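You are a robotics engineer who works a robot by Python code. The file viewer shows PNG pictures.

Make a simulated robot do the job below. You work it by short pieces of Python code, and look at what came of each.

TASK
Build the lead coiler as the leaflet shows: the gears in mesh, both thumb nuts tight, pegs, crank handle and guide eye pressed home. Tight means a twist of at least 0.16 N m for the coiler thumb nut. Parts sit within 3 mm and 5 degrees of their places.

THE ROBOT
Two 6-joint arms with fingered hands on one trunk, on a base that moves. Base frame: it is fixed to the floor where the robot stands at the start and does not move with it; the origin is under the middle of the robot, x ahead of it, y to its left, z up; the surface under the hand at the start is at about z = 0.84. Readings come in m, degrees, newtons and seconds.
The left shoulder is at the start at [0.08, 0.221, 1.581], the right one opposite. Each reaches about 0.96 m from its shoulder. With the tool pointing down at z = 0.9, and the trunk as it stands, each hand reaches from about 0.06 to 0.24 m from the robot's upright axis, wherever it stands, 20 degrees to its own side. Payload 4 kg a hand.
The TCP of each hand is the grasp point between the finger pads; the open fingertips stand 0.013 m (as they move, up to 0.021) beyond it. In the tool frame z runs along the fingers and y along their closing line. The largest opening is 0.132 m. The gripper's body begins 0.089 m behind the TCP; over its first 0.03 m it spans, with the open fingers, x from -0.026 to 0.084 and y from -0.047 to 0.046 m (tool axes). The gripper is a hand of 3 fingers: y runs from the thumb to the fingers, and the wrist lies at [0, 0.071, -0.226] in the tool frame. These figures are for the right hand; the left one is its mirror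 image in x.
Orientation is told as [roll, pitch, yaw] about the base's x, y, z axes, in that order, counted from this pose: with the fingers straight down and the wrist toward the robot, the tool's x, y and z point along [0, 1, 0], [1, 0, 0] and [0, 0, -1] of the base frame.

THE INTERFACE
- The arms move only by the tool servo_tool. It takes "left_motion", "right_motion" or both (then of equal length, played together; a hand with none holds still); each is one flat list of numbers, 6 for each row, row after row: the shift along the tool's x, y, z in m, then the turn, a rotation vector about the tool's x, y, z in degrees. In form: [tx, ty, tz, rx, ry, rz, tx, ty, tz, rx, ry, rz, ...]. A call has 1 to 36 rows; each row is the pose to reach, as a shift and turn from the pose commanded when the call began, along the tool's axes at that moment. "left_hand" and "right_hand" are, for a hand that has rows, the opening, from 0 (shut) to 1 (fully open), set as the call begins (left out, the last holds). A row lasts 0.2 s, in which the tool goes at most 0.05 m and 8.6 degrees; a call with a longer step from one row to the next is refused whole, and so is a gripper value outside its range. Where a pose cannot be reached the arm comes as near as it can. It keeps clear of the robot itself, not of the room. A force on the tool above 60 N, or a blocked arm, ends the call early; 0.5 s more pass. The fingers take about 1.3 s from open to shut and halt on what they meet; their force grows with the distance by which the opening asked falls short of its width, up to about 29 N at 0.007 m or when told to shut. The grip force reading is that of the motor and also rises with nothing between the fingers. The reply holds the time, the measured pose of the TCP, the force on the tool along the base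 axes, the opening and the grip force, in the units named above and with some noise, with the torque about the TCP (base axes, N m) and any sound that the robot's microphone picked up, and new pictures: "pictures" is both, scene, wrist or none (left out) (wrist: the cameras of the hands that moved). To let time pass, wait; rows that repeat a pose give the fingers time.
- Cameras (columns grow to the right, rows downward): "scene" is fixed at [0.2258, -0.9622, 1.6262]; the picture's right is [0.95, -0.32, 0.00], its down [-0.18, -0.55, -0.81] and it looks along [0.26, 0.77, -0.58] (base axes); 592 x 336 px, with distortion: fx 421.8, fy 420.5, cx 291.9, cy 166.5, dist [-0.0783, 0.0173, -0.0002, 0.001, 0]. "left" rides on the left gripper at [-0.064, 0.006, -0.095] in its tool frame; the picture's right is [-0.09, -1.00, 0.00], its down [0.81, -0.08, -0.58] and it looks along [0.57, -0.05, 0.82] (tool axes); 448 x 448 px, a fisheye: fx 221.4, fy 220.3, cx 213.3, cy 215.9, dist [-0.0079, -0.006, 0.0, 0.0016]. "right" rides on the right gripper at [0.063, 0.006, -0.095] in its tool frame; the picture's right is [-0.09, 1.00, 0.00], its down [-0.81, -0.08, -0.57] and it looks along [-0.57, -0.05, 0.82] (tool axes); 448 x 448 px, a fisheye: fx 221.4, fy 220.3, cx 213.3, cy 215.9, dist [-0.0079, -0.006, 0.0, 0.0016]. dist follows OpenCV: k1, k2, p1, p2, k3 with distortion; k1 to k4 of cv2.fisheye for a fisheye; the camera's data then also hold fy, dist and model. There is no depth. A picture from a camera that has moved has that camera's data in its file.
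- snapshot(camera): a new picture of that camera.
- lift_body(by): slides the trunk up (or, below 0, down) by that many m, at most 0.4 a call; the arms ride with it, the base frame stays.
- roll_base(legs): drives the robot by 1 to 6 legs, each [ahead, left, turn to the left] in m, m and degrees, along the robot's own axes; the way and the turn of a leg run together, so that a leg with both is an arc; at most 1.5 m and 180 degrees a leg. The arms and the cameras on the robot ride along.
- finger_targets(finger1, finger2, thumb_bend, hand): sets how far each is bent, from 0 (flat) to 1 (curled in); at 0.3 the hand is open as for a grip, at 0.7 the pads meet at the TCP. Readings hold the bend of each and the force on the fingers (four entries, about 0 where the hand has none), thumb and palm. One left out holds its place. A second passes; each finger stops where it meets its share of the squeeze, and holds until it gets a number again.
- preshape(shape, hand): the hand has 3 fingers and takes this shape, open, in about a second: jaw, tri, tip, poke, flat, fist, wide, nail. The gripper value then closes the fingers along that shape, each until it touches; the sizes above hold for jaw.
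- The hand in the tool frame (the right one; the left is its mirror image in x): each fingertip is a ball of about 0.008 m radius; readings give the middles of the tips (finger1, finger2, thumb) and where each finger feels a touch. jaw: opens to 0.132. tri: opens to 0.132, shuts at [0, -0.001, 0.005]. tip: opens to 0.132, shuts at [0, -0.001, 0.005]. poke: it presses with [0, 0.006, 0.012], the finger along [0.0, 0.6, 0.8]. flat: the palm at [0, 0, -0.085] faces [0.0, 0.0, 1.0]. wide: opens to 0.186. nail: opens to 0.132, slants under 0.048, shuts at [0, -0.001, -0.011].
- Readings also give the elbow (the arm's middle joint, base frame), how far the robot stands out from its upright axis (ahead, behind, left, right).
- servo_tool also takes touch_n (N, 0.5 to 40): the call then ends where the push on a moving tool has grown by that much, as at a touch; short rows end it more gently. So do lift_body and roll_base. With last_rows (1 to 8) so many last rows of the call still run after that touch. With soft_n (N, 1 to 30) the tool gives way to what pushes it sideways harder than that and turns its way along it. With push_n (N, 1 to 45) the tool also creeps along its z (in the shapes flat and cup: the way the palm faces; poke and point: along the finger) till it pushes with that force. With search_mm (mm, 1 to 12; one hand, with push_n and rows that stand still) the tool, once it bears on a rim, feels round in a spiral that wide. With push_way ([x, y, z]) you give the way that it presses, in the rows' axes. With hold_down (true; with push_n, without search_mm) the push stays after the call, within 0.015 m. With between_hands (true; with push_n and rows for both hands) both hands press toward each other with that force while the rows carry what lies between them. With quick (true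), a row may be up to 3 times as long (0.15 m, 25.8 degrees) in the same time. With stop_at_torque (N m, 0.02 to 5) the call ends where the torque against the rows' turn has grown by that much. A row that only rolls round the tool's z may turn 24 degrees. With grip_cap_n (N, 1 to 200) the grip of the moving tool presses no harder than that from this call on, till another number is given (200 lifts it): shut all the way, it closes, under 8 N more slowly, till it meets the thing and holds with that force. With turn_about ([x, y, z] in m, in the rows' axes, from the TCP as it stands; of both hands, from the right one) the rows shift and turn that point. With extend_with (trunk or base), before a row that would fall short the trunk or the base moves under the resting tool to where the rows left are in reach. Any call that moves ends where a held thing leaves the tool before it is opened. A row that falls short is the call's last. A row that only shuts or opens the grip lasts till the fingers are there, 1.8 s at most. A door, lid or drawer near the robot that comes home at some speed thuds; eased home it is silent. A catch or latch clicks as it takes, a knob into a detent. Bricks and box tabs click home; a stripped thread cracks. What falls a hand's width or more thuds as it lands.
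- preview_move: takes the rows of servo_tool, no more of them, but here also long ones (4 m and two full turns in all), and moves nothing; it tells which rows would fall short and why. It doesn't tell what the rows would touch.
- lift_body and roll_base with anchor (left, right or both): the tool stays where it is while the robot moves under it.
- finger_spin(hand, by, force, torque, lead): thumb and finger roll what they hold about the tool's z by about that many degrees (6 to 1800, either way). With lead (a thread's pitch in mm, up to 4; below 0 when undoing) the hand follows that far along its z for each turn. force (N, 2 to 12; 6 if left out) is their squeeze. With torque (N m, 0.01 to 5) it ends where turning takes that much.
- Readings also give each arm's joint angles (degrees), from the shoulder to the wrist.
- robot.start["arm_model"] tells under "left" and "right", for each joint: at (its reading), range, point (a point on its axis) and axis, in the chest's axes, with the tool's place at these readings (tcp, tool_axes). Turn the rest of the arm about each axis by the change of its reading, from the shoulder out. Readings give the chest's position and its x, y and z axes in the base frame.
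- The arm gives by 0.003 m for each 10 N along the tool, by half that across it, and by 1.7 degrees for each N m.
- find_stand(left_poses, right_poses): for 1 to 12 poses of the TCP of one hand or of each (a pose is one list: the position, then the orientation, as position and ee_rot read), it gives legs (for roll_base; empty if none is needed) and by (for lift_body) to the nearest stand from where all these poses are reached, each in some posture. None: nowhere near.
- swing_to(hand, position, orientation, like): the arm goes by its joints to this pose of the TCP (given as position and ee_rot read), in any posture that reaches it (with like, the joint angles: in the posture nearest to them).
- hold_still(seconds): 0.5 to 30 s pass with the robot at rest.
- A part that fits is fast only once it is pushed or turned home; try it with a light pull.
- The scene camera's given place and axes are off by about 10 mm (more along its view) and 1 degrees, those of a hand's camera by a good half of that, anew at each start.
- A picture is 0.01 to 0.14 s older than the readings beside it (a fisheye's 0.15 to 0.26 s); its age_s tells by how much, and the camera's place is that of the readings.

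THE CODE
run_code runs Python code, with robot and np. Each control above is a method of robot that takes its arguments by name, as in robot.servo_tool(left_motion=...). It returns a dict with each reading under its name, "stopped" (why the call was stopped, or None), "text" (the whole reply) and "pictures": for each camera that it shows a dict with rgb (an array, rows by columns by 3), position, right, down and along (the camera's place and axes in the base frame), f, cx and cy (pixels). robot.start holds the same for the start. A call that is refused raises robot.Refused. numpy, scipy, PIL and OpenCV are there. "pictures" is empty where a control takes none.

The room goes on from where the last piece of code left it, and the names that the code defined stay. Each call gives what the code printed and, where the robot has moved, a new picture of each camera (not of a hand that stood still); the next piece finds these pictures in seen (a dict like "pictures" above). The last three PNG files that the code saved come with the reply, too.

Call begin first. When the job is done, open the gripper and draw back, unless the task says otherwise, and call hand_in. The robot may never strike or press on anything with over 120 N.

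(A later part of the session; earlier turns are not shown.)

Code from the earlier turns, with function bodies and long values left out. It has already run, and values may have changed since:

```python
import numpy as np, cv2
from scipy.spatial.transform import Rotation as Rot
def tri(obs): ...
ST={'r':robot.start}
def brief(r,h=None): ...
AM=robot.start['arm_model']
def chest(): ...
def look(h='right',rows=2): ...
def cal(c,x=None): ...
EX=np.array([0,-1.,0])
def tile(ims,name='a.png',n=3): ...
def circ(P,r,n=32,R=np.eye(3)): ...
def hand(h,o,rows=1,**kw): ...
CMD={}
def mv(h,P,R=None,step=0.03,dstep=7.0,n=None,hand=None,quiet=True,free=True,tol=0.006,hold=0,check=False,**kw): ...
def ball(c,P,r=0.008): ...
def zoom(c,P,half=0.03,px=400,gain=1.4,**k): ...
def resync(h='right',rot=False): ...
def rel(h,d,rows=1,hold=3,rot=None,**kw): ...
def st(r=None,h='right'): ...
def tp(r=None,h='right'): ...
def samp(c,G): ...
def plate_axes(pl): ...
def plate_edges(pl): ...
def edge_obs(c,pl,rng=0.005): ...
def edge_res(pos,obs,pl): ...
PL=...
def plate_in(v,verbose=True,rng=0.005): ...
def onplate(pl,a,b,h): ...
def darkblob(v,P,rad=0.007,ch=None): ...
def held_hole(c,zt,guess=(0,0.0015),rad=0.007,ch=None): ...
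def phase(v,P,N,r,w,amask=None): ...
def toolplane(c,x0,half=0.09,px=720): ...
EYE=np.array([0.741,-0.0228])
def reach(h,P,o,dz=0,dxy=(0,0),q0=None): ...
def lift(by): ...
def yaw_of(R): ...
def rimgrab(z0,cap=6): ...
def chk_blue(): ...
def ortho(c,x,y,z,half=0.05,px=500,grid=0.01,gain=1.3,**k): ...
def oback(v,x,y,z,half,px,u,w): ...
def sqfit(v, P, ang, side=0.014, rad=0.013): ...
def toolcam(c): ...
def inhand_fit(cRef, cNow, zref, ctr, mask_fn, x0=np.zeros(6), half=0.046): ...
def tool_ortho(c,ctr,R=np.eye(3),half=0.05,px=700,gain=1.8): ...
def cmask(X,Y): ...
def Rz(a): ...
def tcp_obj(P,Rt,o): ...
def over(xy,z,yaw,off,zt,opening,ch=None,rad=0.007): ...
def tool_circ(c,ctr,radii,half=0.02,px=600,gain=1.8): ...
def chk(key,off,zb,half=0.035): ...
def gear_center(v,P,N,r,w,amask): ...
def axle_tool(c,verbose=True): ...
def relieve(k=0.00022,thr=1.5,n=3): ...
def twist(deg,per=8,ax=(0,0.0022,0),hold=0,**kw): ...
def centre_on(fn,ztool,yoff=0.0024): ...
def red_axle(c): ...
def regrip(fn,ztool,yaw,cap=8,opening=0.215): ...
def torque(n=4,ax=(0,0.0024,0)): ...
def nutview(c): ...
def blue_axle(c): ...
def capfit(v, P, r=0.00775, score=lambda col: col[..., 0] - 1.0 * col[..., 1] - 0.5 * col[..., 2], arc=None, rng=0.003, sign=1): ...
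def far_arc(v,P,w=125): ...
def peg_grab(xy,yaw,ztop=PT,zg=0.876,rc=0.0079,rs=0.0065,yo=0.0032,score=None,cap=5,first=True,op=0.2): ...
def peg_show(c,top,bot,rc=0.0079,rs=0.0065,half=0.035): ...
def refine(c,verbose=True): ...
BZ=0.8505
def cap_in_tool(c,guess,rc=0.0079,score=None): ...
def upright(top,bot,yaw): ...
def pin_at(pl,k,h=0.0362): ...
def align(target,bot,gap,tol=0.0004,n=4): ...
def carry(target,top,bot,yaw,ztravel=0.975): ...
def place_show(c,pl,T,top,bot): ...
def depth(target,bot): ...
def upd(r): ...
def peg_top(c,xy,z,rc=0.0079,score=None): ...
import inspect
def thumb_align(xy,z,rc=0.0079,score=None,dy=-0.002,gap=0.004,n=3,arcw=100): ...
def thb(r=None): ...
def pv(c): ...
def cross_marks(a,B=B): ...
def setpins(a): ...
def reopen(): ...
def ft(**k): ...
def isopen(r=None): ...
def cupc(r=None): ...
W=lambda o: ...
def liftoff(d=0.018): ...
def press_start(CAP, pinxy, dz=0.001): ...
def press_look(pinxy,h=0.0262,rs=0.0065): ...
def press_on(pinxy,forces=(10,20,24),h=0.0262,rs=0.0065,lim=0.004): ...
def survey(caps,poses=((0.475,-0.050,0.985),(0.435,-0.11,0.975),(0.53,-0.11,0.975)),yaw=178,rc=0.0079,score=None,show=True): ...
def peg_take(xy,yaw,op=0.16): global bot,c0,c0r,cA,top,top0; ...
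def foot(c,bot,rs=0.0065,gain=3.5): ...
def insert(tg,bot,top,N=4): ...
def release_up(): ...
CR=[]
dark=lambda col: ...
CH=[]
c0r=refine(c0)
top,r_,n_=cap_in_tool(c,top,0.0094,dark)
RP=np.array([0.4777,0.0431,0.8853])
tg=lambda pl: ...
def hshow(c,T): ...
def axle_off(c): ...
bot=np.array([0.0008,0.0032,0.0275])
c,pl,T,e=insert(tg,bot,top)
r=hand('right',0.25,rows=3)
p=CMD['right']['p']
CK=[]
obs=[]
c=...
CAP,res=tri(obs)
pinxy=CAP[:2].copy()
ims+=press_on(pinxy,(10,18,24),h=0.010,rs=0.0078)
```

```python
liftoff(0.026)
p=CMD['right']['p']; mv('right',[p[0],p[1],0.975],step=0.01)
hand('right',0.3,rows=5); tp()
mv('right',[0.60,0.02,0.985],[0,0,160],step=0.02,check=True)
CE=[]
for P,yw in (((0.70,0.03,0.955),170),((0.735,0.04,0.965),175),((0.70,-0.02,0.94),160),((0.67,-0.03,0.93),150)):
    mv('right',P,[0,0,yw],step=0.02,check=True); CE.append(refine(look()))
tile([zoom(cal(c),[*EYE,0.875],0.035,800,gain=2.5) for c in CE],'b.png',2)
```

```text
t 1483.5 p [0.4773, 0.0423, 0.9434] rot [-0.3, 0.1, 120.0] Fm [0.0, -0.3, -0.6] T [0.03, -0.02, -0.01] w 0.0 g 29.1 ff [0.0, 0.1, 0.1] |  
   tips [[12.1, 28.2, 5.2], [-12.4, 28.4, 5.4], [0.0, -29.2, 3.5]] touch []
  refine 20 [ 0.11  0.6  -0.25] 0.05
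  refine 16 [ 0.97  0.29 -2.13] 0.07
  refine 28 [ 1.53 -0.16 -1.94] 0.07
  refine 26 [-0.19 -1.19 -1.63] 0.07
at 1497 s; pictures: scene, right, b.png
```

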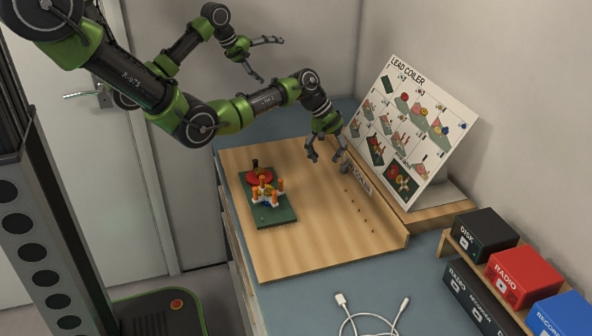

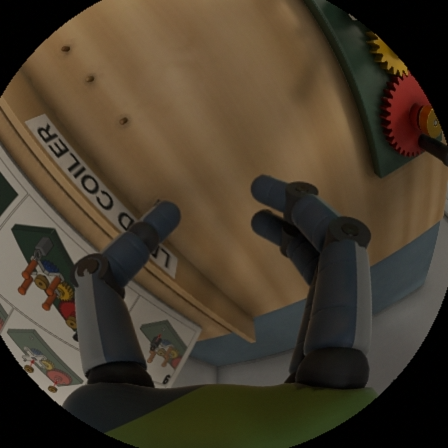

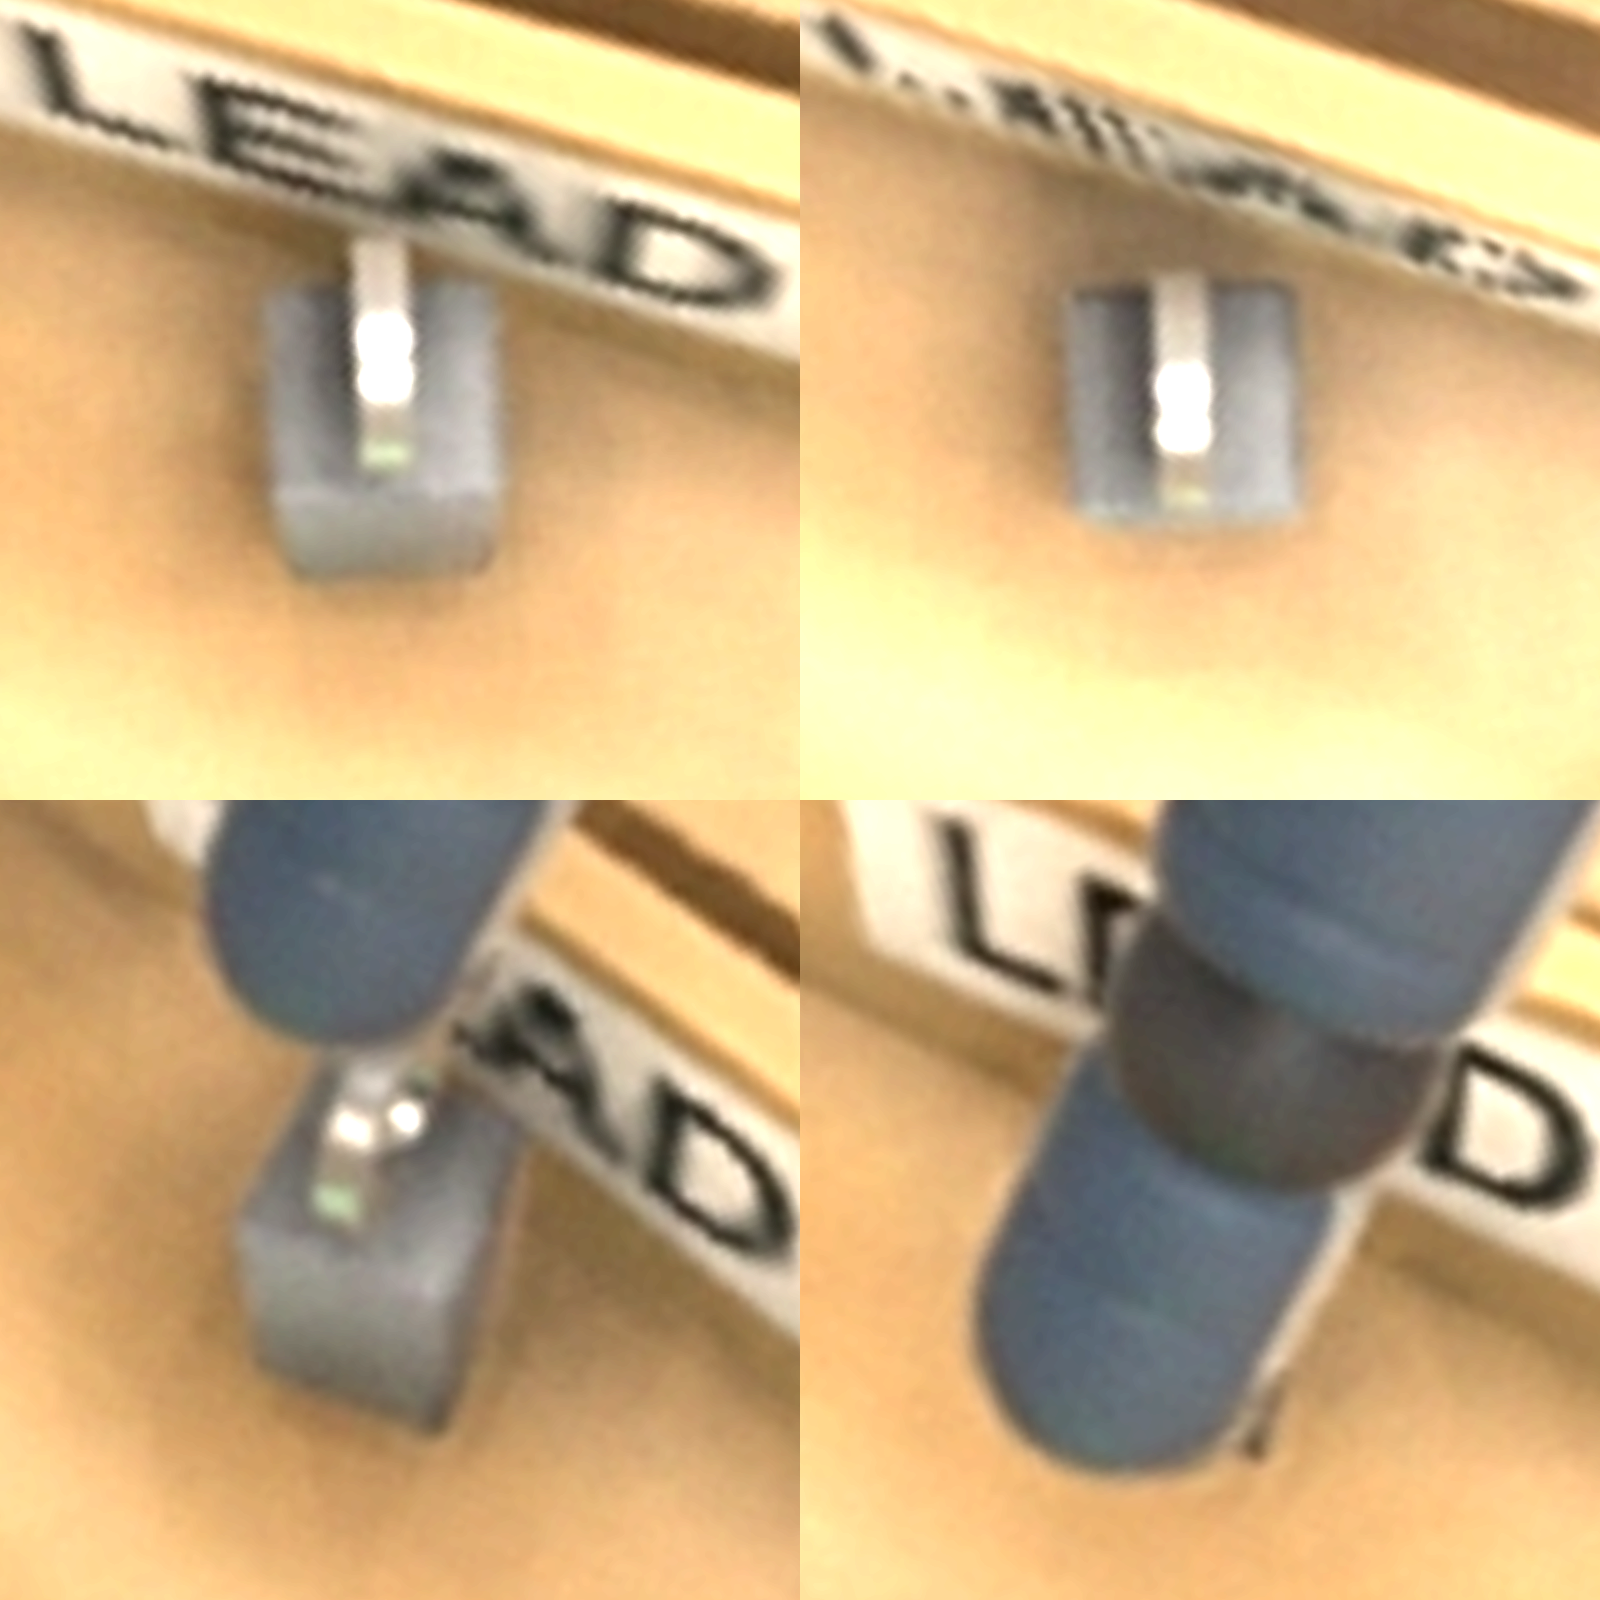

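```python
def eye_wire(x,y,z,ang,a=0.0098,h=0.028,R=0.009,zc=0.0365,t=0.002,Rm=None):
    Rm=Rz(ang) if Rm is None else Rm
    if np.asarray(Rm).shape!=(3,3): raise ValueError
    o=np.array([x,y,z]); sq=np.array([[a,a],[a,-a],[-a,-a],[-a,a],[a,a]])
    L=[np.c_[sq,np.full(5,h)],np.c_[sq,np.zeros(5)]]+[np.array([[*s,0],[*s,h]]) for s in sq[:4]]
    u=np.linspace(0,2*np.pi,33)
    for s in (-t,t): L.append(np.c_[R*np.cos(u),np.full(33,s),zc+R*np.sin(u)])
    return [o+l@Rm.T for l in L]
print(Rz(18))
EV=[CE[0],CE[1],CE[2],CH[1],CH[2],c0r]
tile([zoom(cal(c),[*EYE,0.875],0.032,600,gain=2.2,marks=eye_wire(*EYE,BZ,18)) for c in EV],'b.png',3)
tile([ortho(cal(c),*EYE,0.8785,0.025,600,grid=0.005,gain=2) for c in EV[:3]],'a.png',3)
```

```text
[[ 0.9511 -0.309   0.    ]
 [ 0.309   0.9511  0.    ]
 [ 0.      0.      1.    ]]
at 1497 s; pictures: b.png, a.png
```

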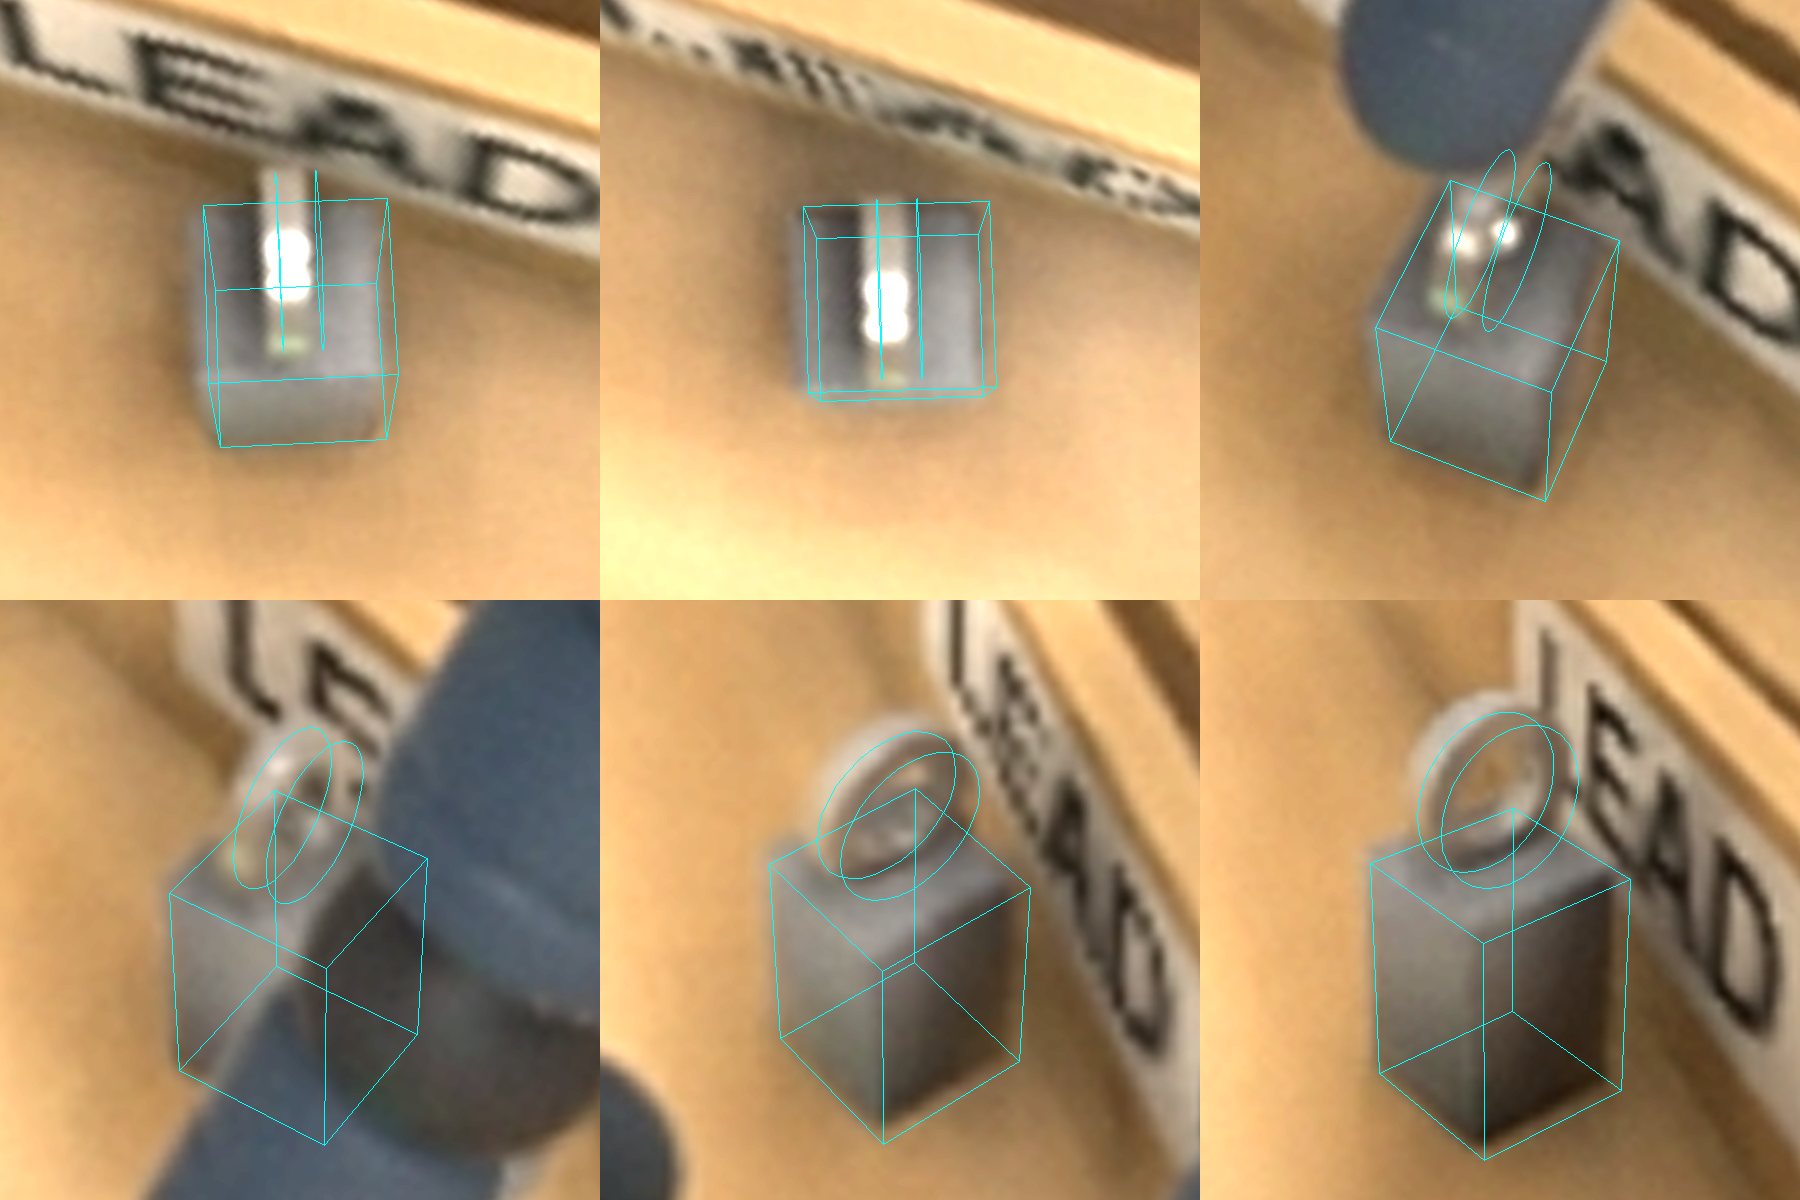

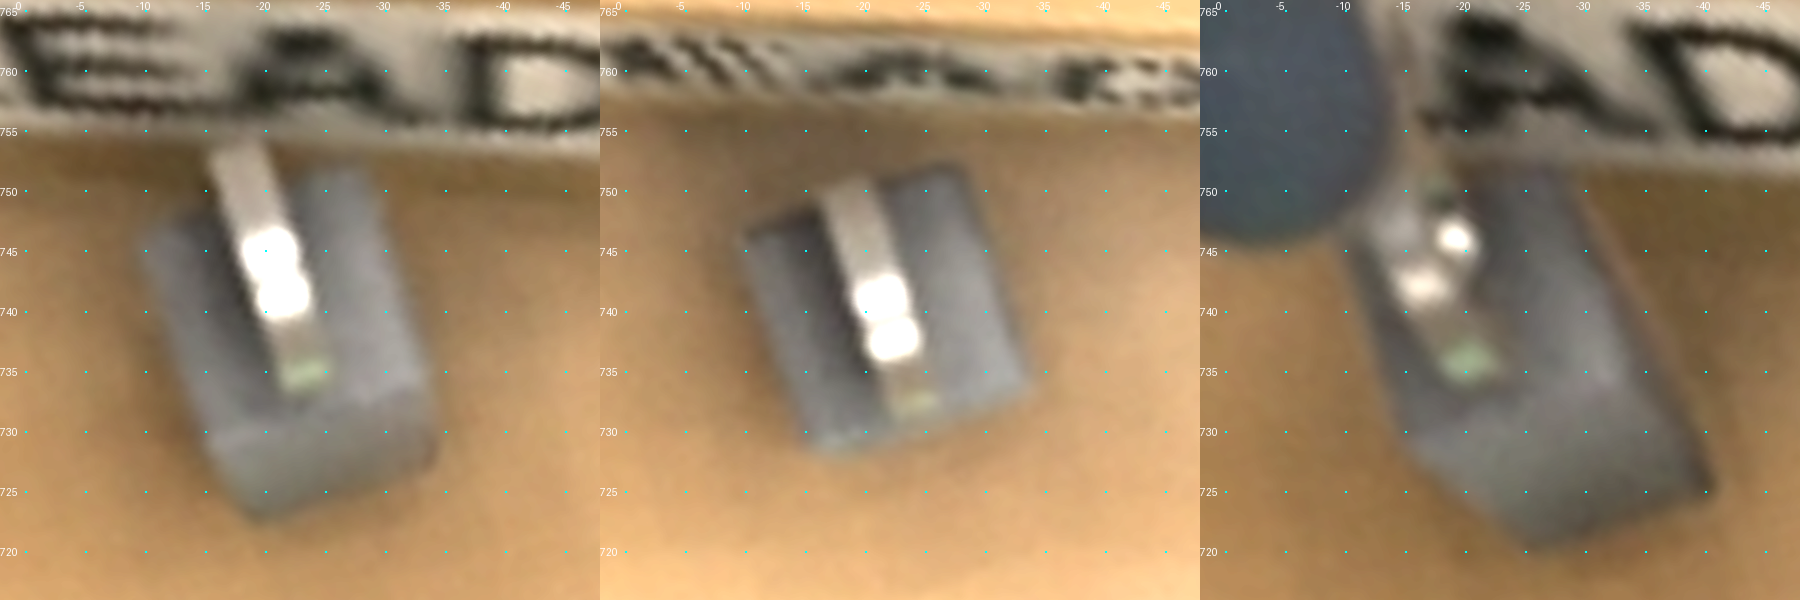

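```python
EY=np.array([0.7405,-0.0213]); EA=17.5
ew=dict(a=0.0098,h=0.0288,R=0.0095,zc=0.0372,t=0.0023)
tile([zoom(cal(c),[*EYE,0.875],0.032,600,gain=2.2,marks=eye_wire(*EY,BZ,EA,**ew)) for c in EV],'b.png',3)
TEN=onplate(PL,-0.106,0.036,0.0086); print(TEN)
for dz in (0,0.04,0.08,0.1):
    for dxy in ((0,0),(0,0.1),(0,0.15),(0,0.2),(-0.05,0.1)):
        print(dz,dxy,[reach('right',[*EY,z],[0,0,107.5],dz,dxy)[0] for z in (0.877,0.94)],[reach('right',[*TEN[:2],z],[0,0,177.4],dz,dxy)[0] for z in (0.89,0.97)])
print(robot.find_stand(right_poses=[[*EY,0.877,0,0,107.5],[*EY,0.94,0,0,107.5],[*TEN[:2],0.89,0,0,177.4],[*TEN[:2],0.97,0,0,177.4]])['text'])
```

```text
[ 0.4358 -0.1619  0.8739]
0 (0, 0) ['X', 'X'] ['9', '6']
0 (0, 0.1) ['X', 'X'] ['X', 'X']
0 (0, 0.15) ['X', 'X'] ['X', 'X']
0 (0, 0.2) ['X', '12'] ['X', 'X']
0 (-0.05, 0.1) ['X', 'X'] ['X', 'X']
0.04 (0, 0) ['X', 'X'] ['10', '7']
0.04 (0, 0.1) ['X', 'X'] ['X', 'X']
0.04 (0, 0.15) ['X', 'X'] ['X', 'X']
0.04 (0, 0.2) ['X', 'X'] ['X', 'X']
0.04 (-0.05, 0.1) ['X', 'X'] ['X', 'X']
0.08 (0, 0) ['X', 'X'] ['12', '9']
0.08 (0, 0.1) ['X', 'X'] ['X', 'X']
0.08 (0, 0.15) ['X', 'X'] ['X', 'X']
0.08 (0, 0.2) ['X', 'X'] ['X', 'X']
0.08 (-0.05, 0.1) ['X', 'X'] ['X', 'X']
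0.1 (0, 0) ['X', 'X'] ['13', '9']
0.1 (0, 0.1) ['X', 'X'] ['X', 'X']
0.1 (0, 0.15) ['X', 'X'] ['X', 'X']
0.1 (0, 0.2) ['X', 'X'] ['X', 'X']
0.1 (-0.05, 0.1) ['X', 'X'] ['X', 'X']
legs: [[0.075, 0.15, 0.0], [0.0, 0.0, 30.0]]
by: 0.0
at 1497 s; pictures: scene, b.png
```

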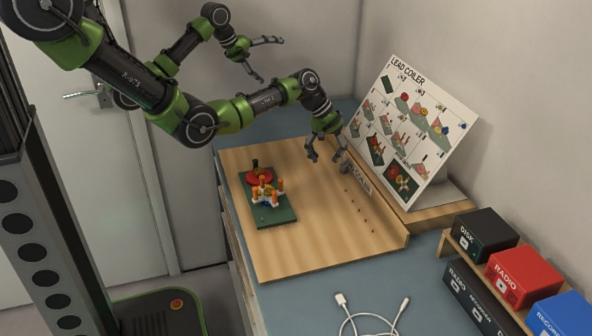

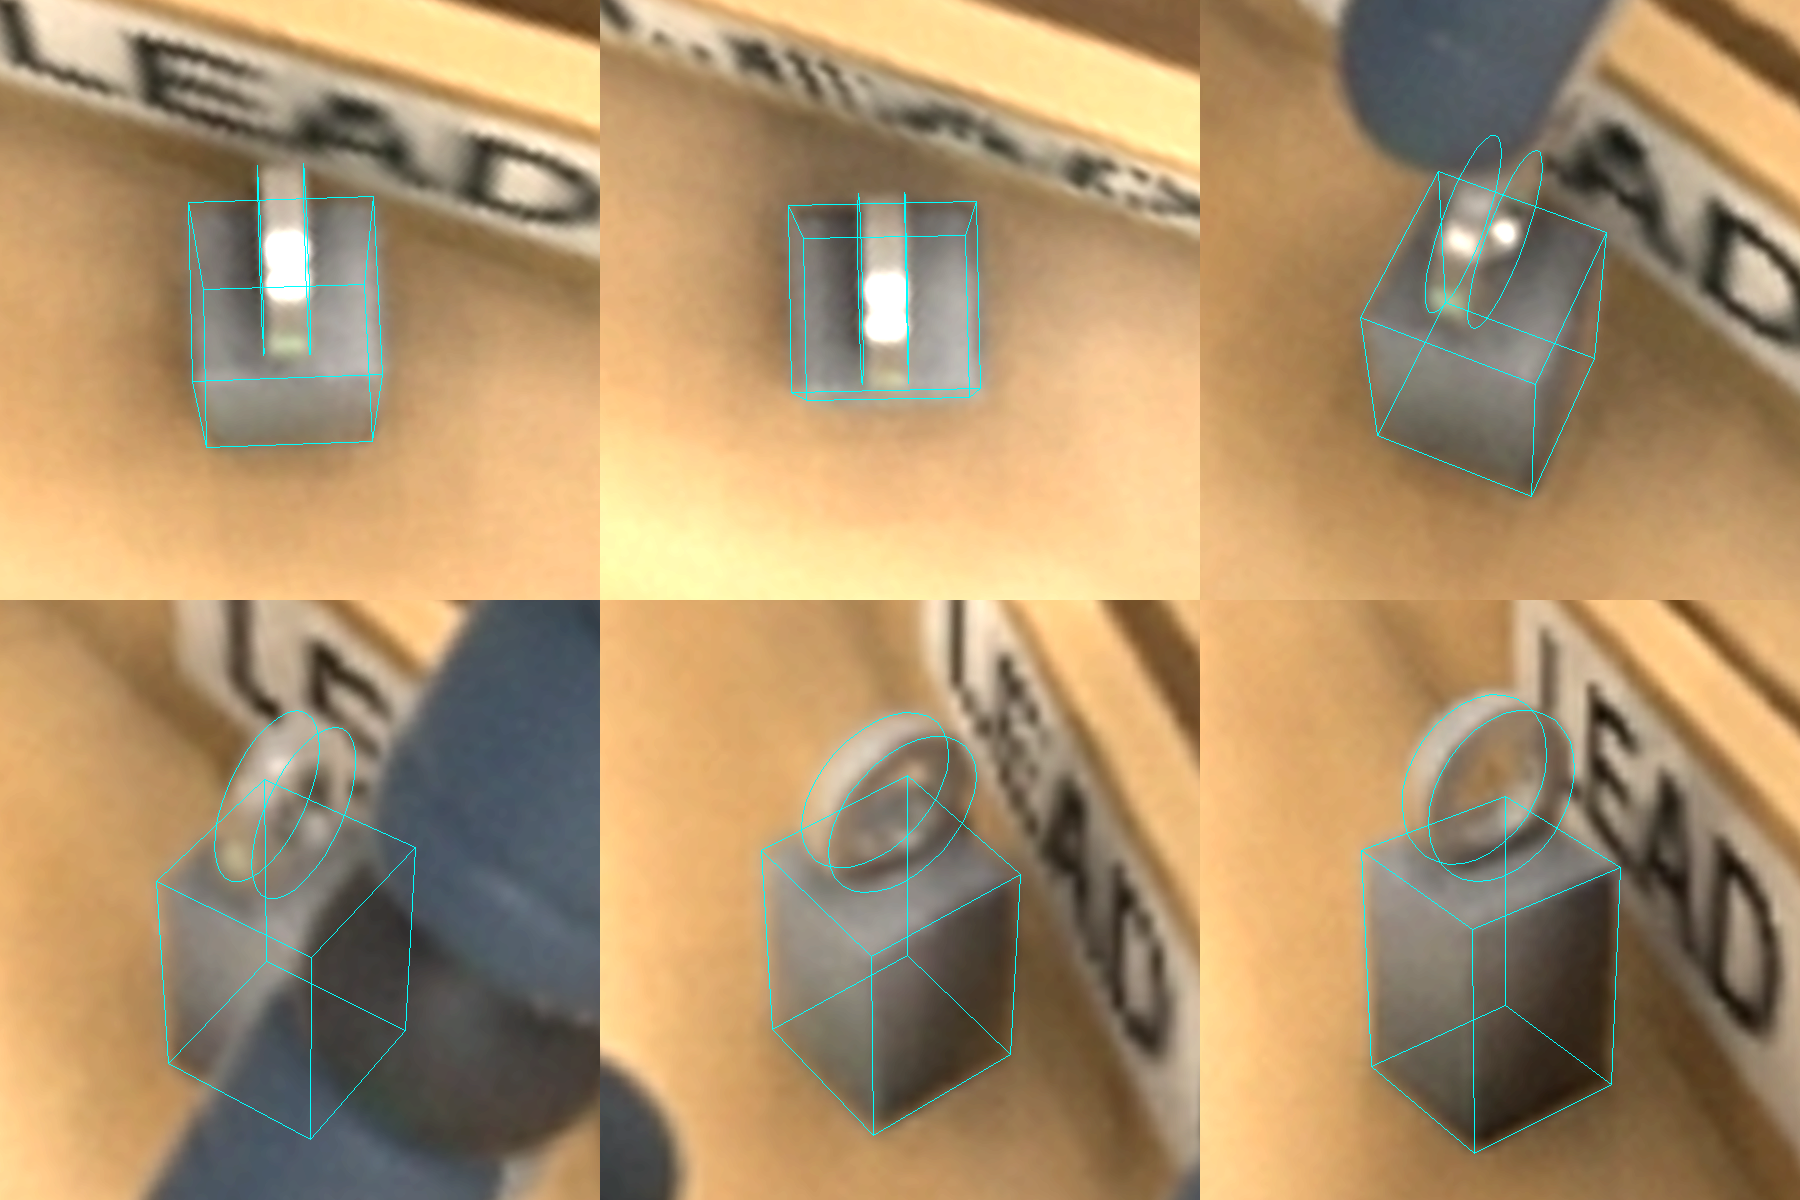

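```python
print(ST['r']['right_joint angles']); print([ (j['range']) for j in robot.start['arm_model']['right']['joints']] if 'joints' in robot.start['arm_model']['right'] else robot.start['arm_model']['right'])
q0=ST['r']['right_joint angles']
for dz in (0.0,-0.05,-0.1,-0.15,-0.2):
    row=[]
    for dy in (0,0.1,0.2,0.25,0.3,0.35):
        a=[reach('right',[*EY,z],[0,0,107.5],dz,(0,dy),q0) for z in (0.877,0.94)]
        row.append('%s/%s'%(a[0][0],a[1][0]))
    print(dz,row)
```

```text
[-23.3, 31.4, 0.0, 61.1, -33.6, -69.4, -121.0]
{'at': [6.88, 42.63, 0.0, 33.83, -4.9, -116.03, -7.45], 'range': [[-107.0, 107.0], [-66.0, 124.0], [0.0, 0.0], [2.0, 147.0], [-164.0, 164.0], [-115.0, 115.0], [-172.0, 172.0]], 'point': [[0.0738, -0.2205, 0.1041], [0.0742, -0.2205, 0.0005], [0.1501, -0.2296, -0.082], [0.3549, -0.2543, -0.2487], [0.452, -0.266, -0.3109], [0.6766, -0.2931, -0.3645], [0.632, -0.2931, -0.4184]], 'axis': [[0.0037, -0.0002, -1.0], [-0.1198, -0.9928, -0.0002], [0.0, 0.0, 0.0], [-0.1198, -0.9928, -0.0002], [0.966, -0.1165, -0.2306], [-0.0998, -0.9916, 0.0828], [-0.6382, -0.0001, -0.7699]], 'slides': [False, False, False, False, False, False, False], 'tcp': [0.6073, -0.2931, -0.5905], 'tool_axes': [[0.0, 1.0, -0.0001], [1.0, 0.0, 0.006], [0.006, -0.0001, -1.0]]}
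0.0 ['X/X', 'X/X', 'X/12', 'X/16', 'X/15', 'X/9']
-0.05 ['X/X', 'X/17', 'X/30', '7/32', '5/31', 'X/29']
-0.1 ['X/X', '11/23', '27/25', '29/28', '28/30', '25/34']
-0.15 ['X/17', '25/17', '27/20', '29/22', '32/25', '35/28']
-0.2 ['14/13', '18/12', '21/15', '23/17', '26/19', '29/23']
at 1497 s; pictures: none, as the robot has not moved
```

```python
def links(h,q,ch):
    A=AM[h]; pts=[np.array(p) for p in A['point']]+[np.array(A['tcp'])]; ax=[np.array(a) for a in A['axis']]
    for i in range(7):
        if np.linalg.norm(ax[i])<0.5: continue
        Rm=Rot.from_rotvec(ax[i]*np.radians(q[i]-A['at'][i])).as_matrix()
        for j in range(i+1,8):
            pts[j]=pts[i]+Rm@(pts[j]-pts[i])
            if j<7: ax[j]=Rm@ax[j]
    return np.array([ch[0]+ch[1]@p for p in pts])
for dz in (-0.17,-0.19,-0.21):
    ch=(chest()[0]+[0,0,dz],chest()[1])
    print('dz',dz)
    for P,o in (([*EY,0.877],[0,0,107.5]),([*EY,0.95],[0,0,107.5]),([0.62,-0.03,0.97],[0,0,130]),([*TEN[:2],0.89],[0,0,177.4]),([*TEN[:2],0.97],[0,0,177.4])):
        m,q=reach('right',P,o,dz,(0,0),q0); print(' ',m,np.round(q),'elbow',np.round(links('right',q,ch)[3],2),'wrist',np.round(links('right',q,ch)[5],2))
    m,q=reach('left',[0.66,0.332,1.06],[0,-62,0],dz,(0,0),ST['r']['left_joint angles']); print('  left',m,np.round(q),np.round(links('left',q,ch)[3:],2).tolist())
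```

```text
dz -0.17
  X [-23.  67.   0.  12. -40. -85. -79.] elbow [ 0.41 -0.08  1.2 ] wrist [0.72 0.04 1.1 ]
  16 [-23.  62.   0.  35. -40. -99. -91.] elbow [ 0.4  -0.09  1.17] wrist [0.72 0.05 1.18]
  6 [ -26.   36.    0.   89.  -41. -108. -123.] elbow [ 0.3  -0.11  1.03] wrist [0.57 0.02 1.2 ]
  3 [ -12.   -6.    0.  134.   -9.  -89. -168.] elbow [ 0.08 -0.22  0.93] wrist [ 0.37 -0.16  1.12]
  -3 [ -12.    4.    0.  141.  -10. -105. -171.] elbow [ 0.14 -0.21  0.94] wrist [ 0.37 -0.16  1.2 ]
  left X [  15.   21.    0.  118.    7. -115.  -11.] [[0.25, 0.27, 0.98], [0.34, 0.29, 1.03], [0.49, 0.33, 1.21], [0.52, 0.33, 1.15], [0.66, 0.33, 1.05]]
dz -0.19
  10 [-23.  64.   0.  22. -40. -90. -84.] elbow [ 0.41 -0.08  1.16] wrist [0.72 0.05 1.1 ]
  13 [ -23.   62.    0.   38.  -41. -101.  -93.] elbow [ 0.4  -0.09  1.15] wrist [0.72 0.05 1.18]
  4 [ -26.   37.    0.   90.  -42. -110. -125.] elbow [ 0.31 -0.11  1.02] wrist [0.57 0.02 1.2 ]
  1 [ -12.   -4.    0.  136.   -9.  -93. -169.] elbow [ 0.09 -0.22  0.91] wrist [ 0.37 -0.16  1.12]
  -4 [ -12.    7.    0.  142.  -10. -109. -172.] elbow [ 0.16 -0.2   0.92] wrist [ 0.37 -0.16  1.2 ]
  left X [  15.   22.    0.  120.    7. -115.  -11.] [[0.25, 0.27, 0.96], [0.34, 0.29, 1.02], [0.48, 0.33, 1.2], [0.52, 0.33, 1.14], [0.66, 0.33, 1.05]]
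dz -0.21
  16 [-23.  63.   0.  29. -40. -94. -87.] elbow [ 0.4  -0.09  1.13] wrist [0.72 0.05 1.1 ]
  11 [ -23.   63.    0.   40.  -41. -103.  -95.] elbow [ 0.4  -0.09  1.13] wrist [0.72 0.05 1.18]
  2 [ -26.   39.    0.   91.  -42. -112. -127.] elbow [ 0.32 -0.1   1.  ] wrist [0.57 0.02 1.2 ]
  0 [ -12.   -2.    0.  138.   -9.  -97. -170.] elbow [ 0.11 -0.21  0.9 ] wrist [ 0.37 -0.16  1.12]
  X [ -12.   10.    0.  143.  -10. -113. -172.] elbow [ 0.18 -0.2   0.91] wrist [ 0.36 -0.16  1.2 ]
  left X [  15.   23.    0.  121.    7. -115.  -10.] [[0.26, 0.27, 0.94], [0.35, 0.29, 1.01], [0.48, 0.33, 1.19], [0.51, 0.33, 1.13], [0.67, 0.33, 1.05]]
at 1497 s; pictures: none, as the robot has not moved
```

```python
resync('left',rot=True)
mv('left',[0.60,0.332,1.27],[0,-85,0],step=0.025,check=True); brief(ST['r'],'left'); print(ST['r']['left_joint angles'],ST['r']['left_elbow'])
mv('right',[0.69,-0.025,0.955],[0,0,145],step=0.015,check=True)
r=upd(robot.lift_body(by=-0.195,anchor='right')); resync('left'); resync('right',rot=True); brief(r); print(r['chest position'],r['left_elbow'],r['right_elbow'],r['right_joint angles'])
```

```text
EXTRA {"left joints allow a turn about the tool's z of": [140.0, -190.0]}
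left t 1499.0 pos [0.5995, 0.3325, 1.2692] rot [2.4, -85.2, -2.5] F [0.3, 0.5, 1.2] T [-0.03, 0.02, 0.04] w 0.1316 ff 0.1 stop: None
[20.2, 6.2, 0.0, 136.2, 14.2, -98.6, -12.5] [0.1539, 0.246, 1.1119]
left t 1503.7 pos [0.6011, 0.3309, 1.0747] rot [2.3, -85.1, -2.2] F [0.3, -0.5, -0.1] T [0.03, 0.03, 0.01] w 0.1316 ff 0.1 stop: None
right t 1503.7 pos [0.6905, -0.0248, 0.955] rot [0.2, -0.1, 145.2] F [0.0, 0.4, 0.0] T [0.03, 0.0, 0.01] w 0.0398 ff 0.0 stop: None
[0.003, 0.0017, 1.2864] [0.1539, 0.2492, 0.9187] [0.3376, -0.1108, 1.0379] [-23.3, 43.2, 0.0, 78.0, -33.4, -96.0, -133.2]
at 1504 s; pictures: scene, right, left
```

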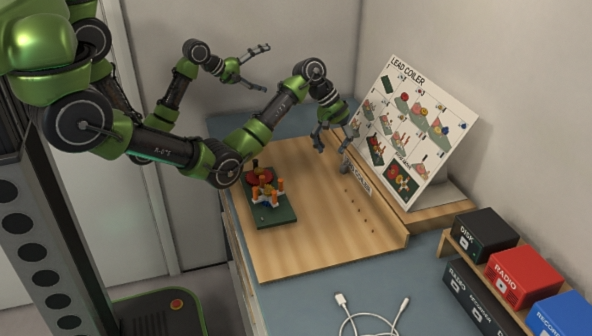

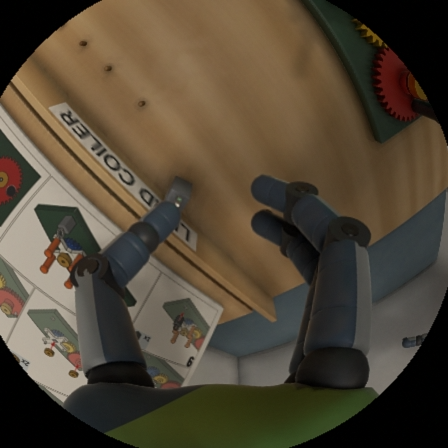

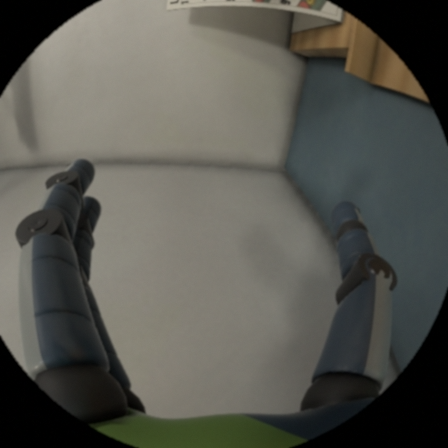

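```python
r=hand('right',0.21,rows=4); tp()
cT=refine(look()); v=cal(cT)
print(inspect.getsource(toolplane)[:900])
# rail: ortho strips at several heights from 3 views
ims=[]
for z in (0.885,0.890,0.895):
    for c in (CE[0],CE[1],CE[3],CH[0]): ims.append(ortho(cal(c),0.768,-0.06,z,0.025,420,grid=0.005,gain=1.4))
tile(ims,'b.png',4)
```

```text
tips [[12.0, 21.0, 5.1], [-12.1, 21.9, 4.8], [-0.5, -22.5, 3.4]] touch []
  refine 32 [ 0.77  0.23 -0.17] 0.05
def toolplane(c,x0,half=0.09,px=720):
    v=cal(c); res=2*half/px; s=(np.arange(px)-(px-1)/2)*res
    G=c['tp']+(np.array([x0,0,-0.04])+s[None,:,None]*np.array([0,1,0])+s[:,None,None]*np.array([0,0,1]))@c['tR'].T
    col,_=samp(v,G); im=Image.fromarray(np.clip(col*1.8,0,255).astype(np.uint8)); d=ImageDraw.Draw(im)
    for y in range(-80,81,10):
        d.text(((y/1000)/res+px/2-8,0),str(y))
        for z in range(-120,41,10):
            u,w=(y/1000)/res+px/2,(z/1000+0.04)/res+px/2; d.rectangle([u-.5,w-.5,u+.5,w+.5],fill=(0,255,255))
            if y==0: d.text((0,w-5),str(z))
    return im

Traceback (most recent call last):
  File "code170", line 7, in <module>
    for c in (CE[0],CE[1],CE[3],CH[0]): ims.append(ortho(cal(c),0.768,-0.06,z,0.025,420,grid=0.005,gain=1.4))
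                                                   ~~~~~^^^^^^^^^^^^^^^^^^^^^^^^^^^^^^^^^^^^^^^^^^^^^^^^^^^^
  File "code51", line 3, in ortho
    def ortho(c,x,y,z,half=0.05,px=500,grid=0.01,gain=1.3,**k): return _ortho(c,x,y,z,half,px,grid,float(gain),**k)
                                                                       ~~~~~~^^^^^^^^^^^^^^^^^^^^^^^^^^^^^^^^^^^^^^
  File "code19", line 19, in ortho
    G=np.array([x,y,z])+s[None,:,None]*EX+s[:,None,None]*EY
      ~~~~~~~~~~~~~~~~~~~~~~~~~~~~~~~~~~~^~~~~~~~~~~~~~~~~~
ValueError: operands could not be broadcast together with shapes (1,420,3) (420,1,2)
at 1506 s; pictures: scene, right
```

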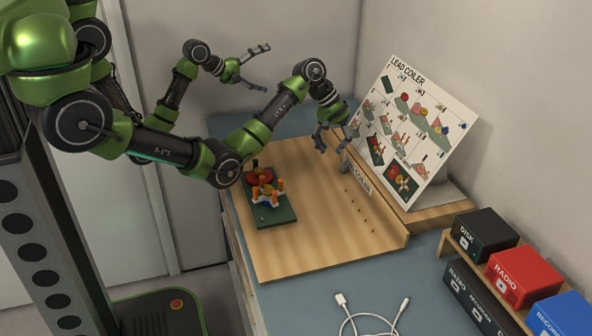

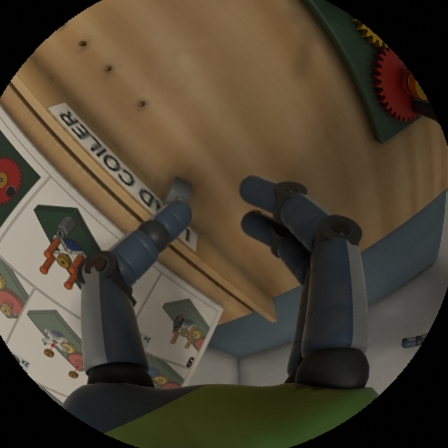

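```python
EYC=np.array([0.7405,-0.0213]); print(EX); EY=np.array([-1.,0,0])
ims=[]
for z in (0.885,0.890,0.895):
    for c in (CE[0],CE[1],CE[3],CH[0]): ims.append(ortho(cal(c),0.768,-0.06,z,0.025,420,grid=0.005,gain=1.4))
tile(ims,'b.png',4)
tile([toolplane(cT,0.0,px=850),toolplane(cT,0.012,px=850)],'a.png',2)
```

```text
[ 0. -1.  0.]
at 1506 s; pictures: b.png, a.png
```

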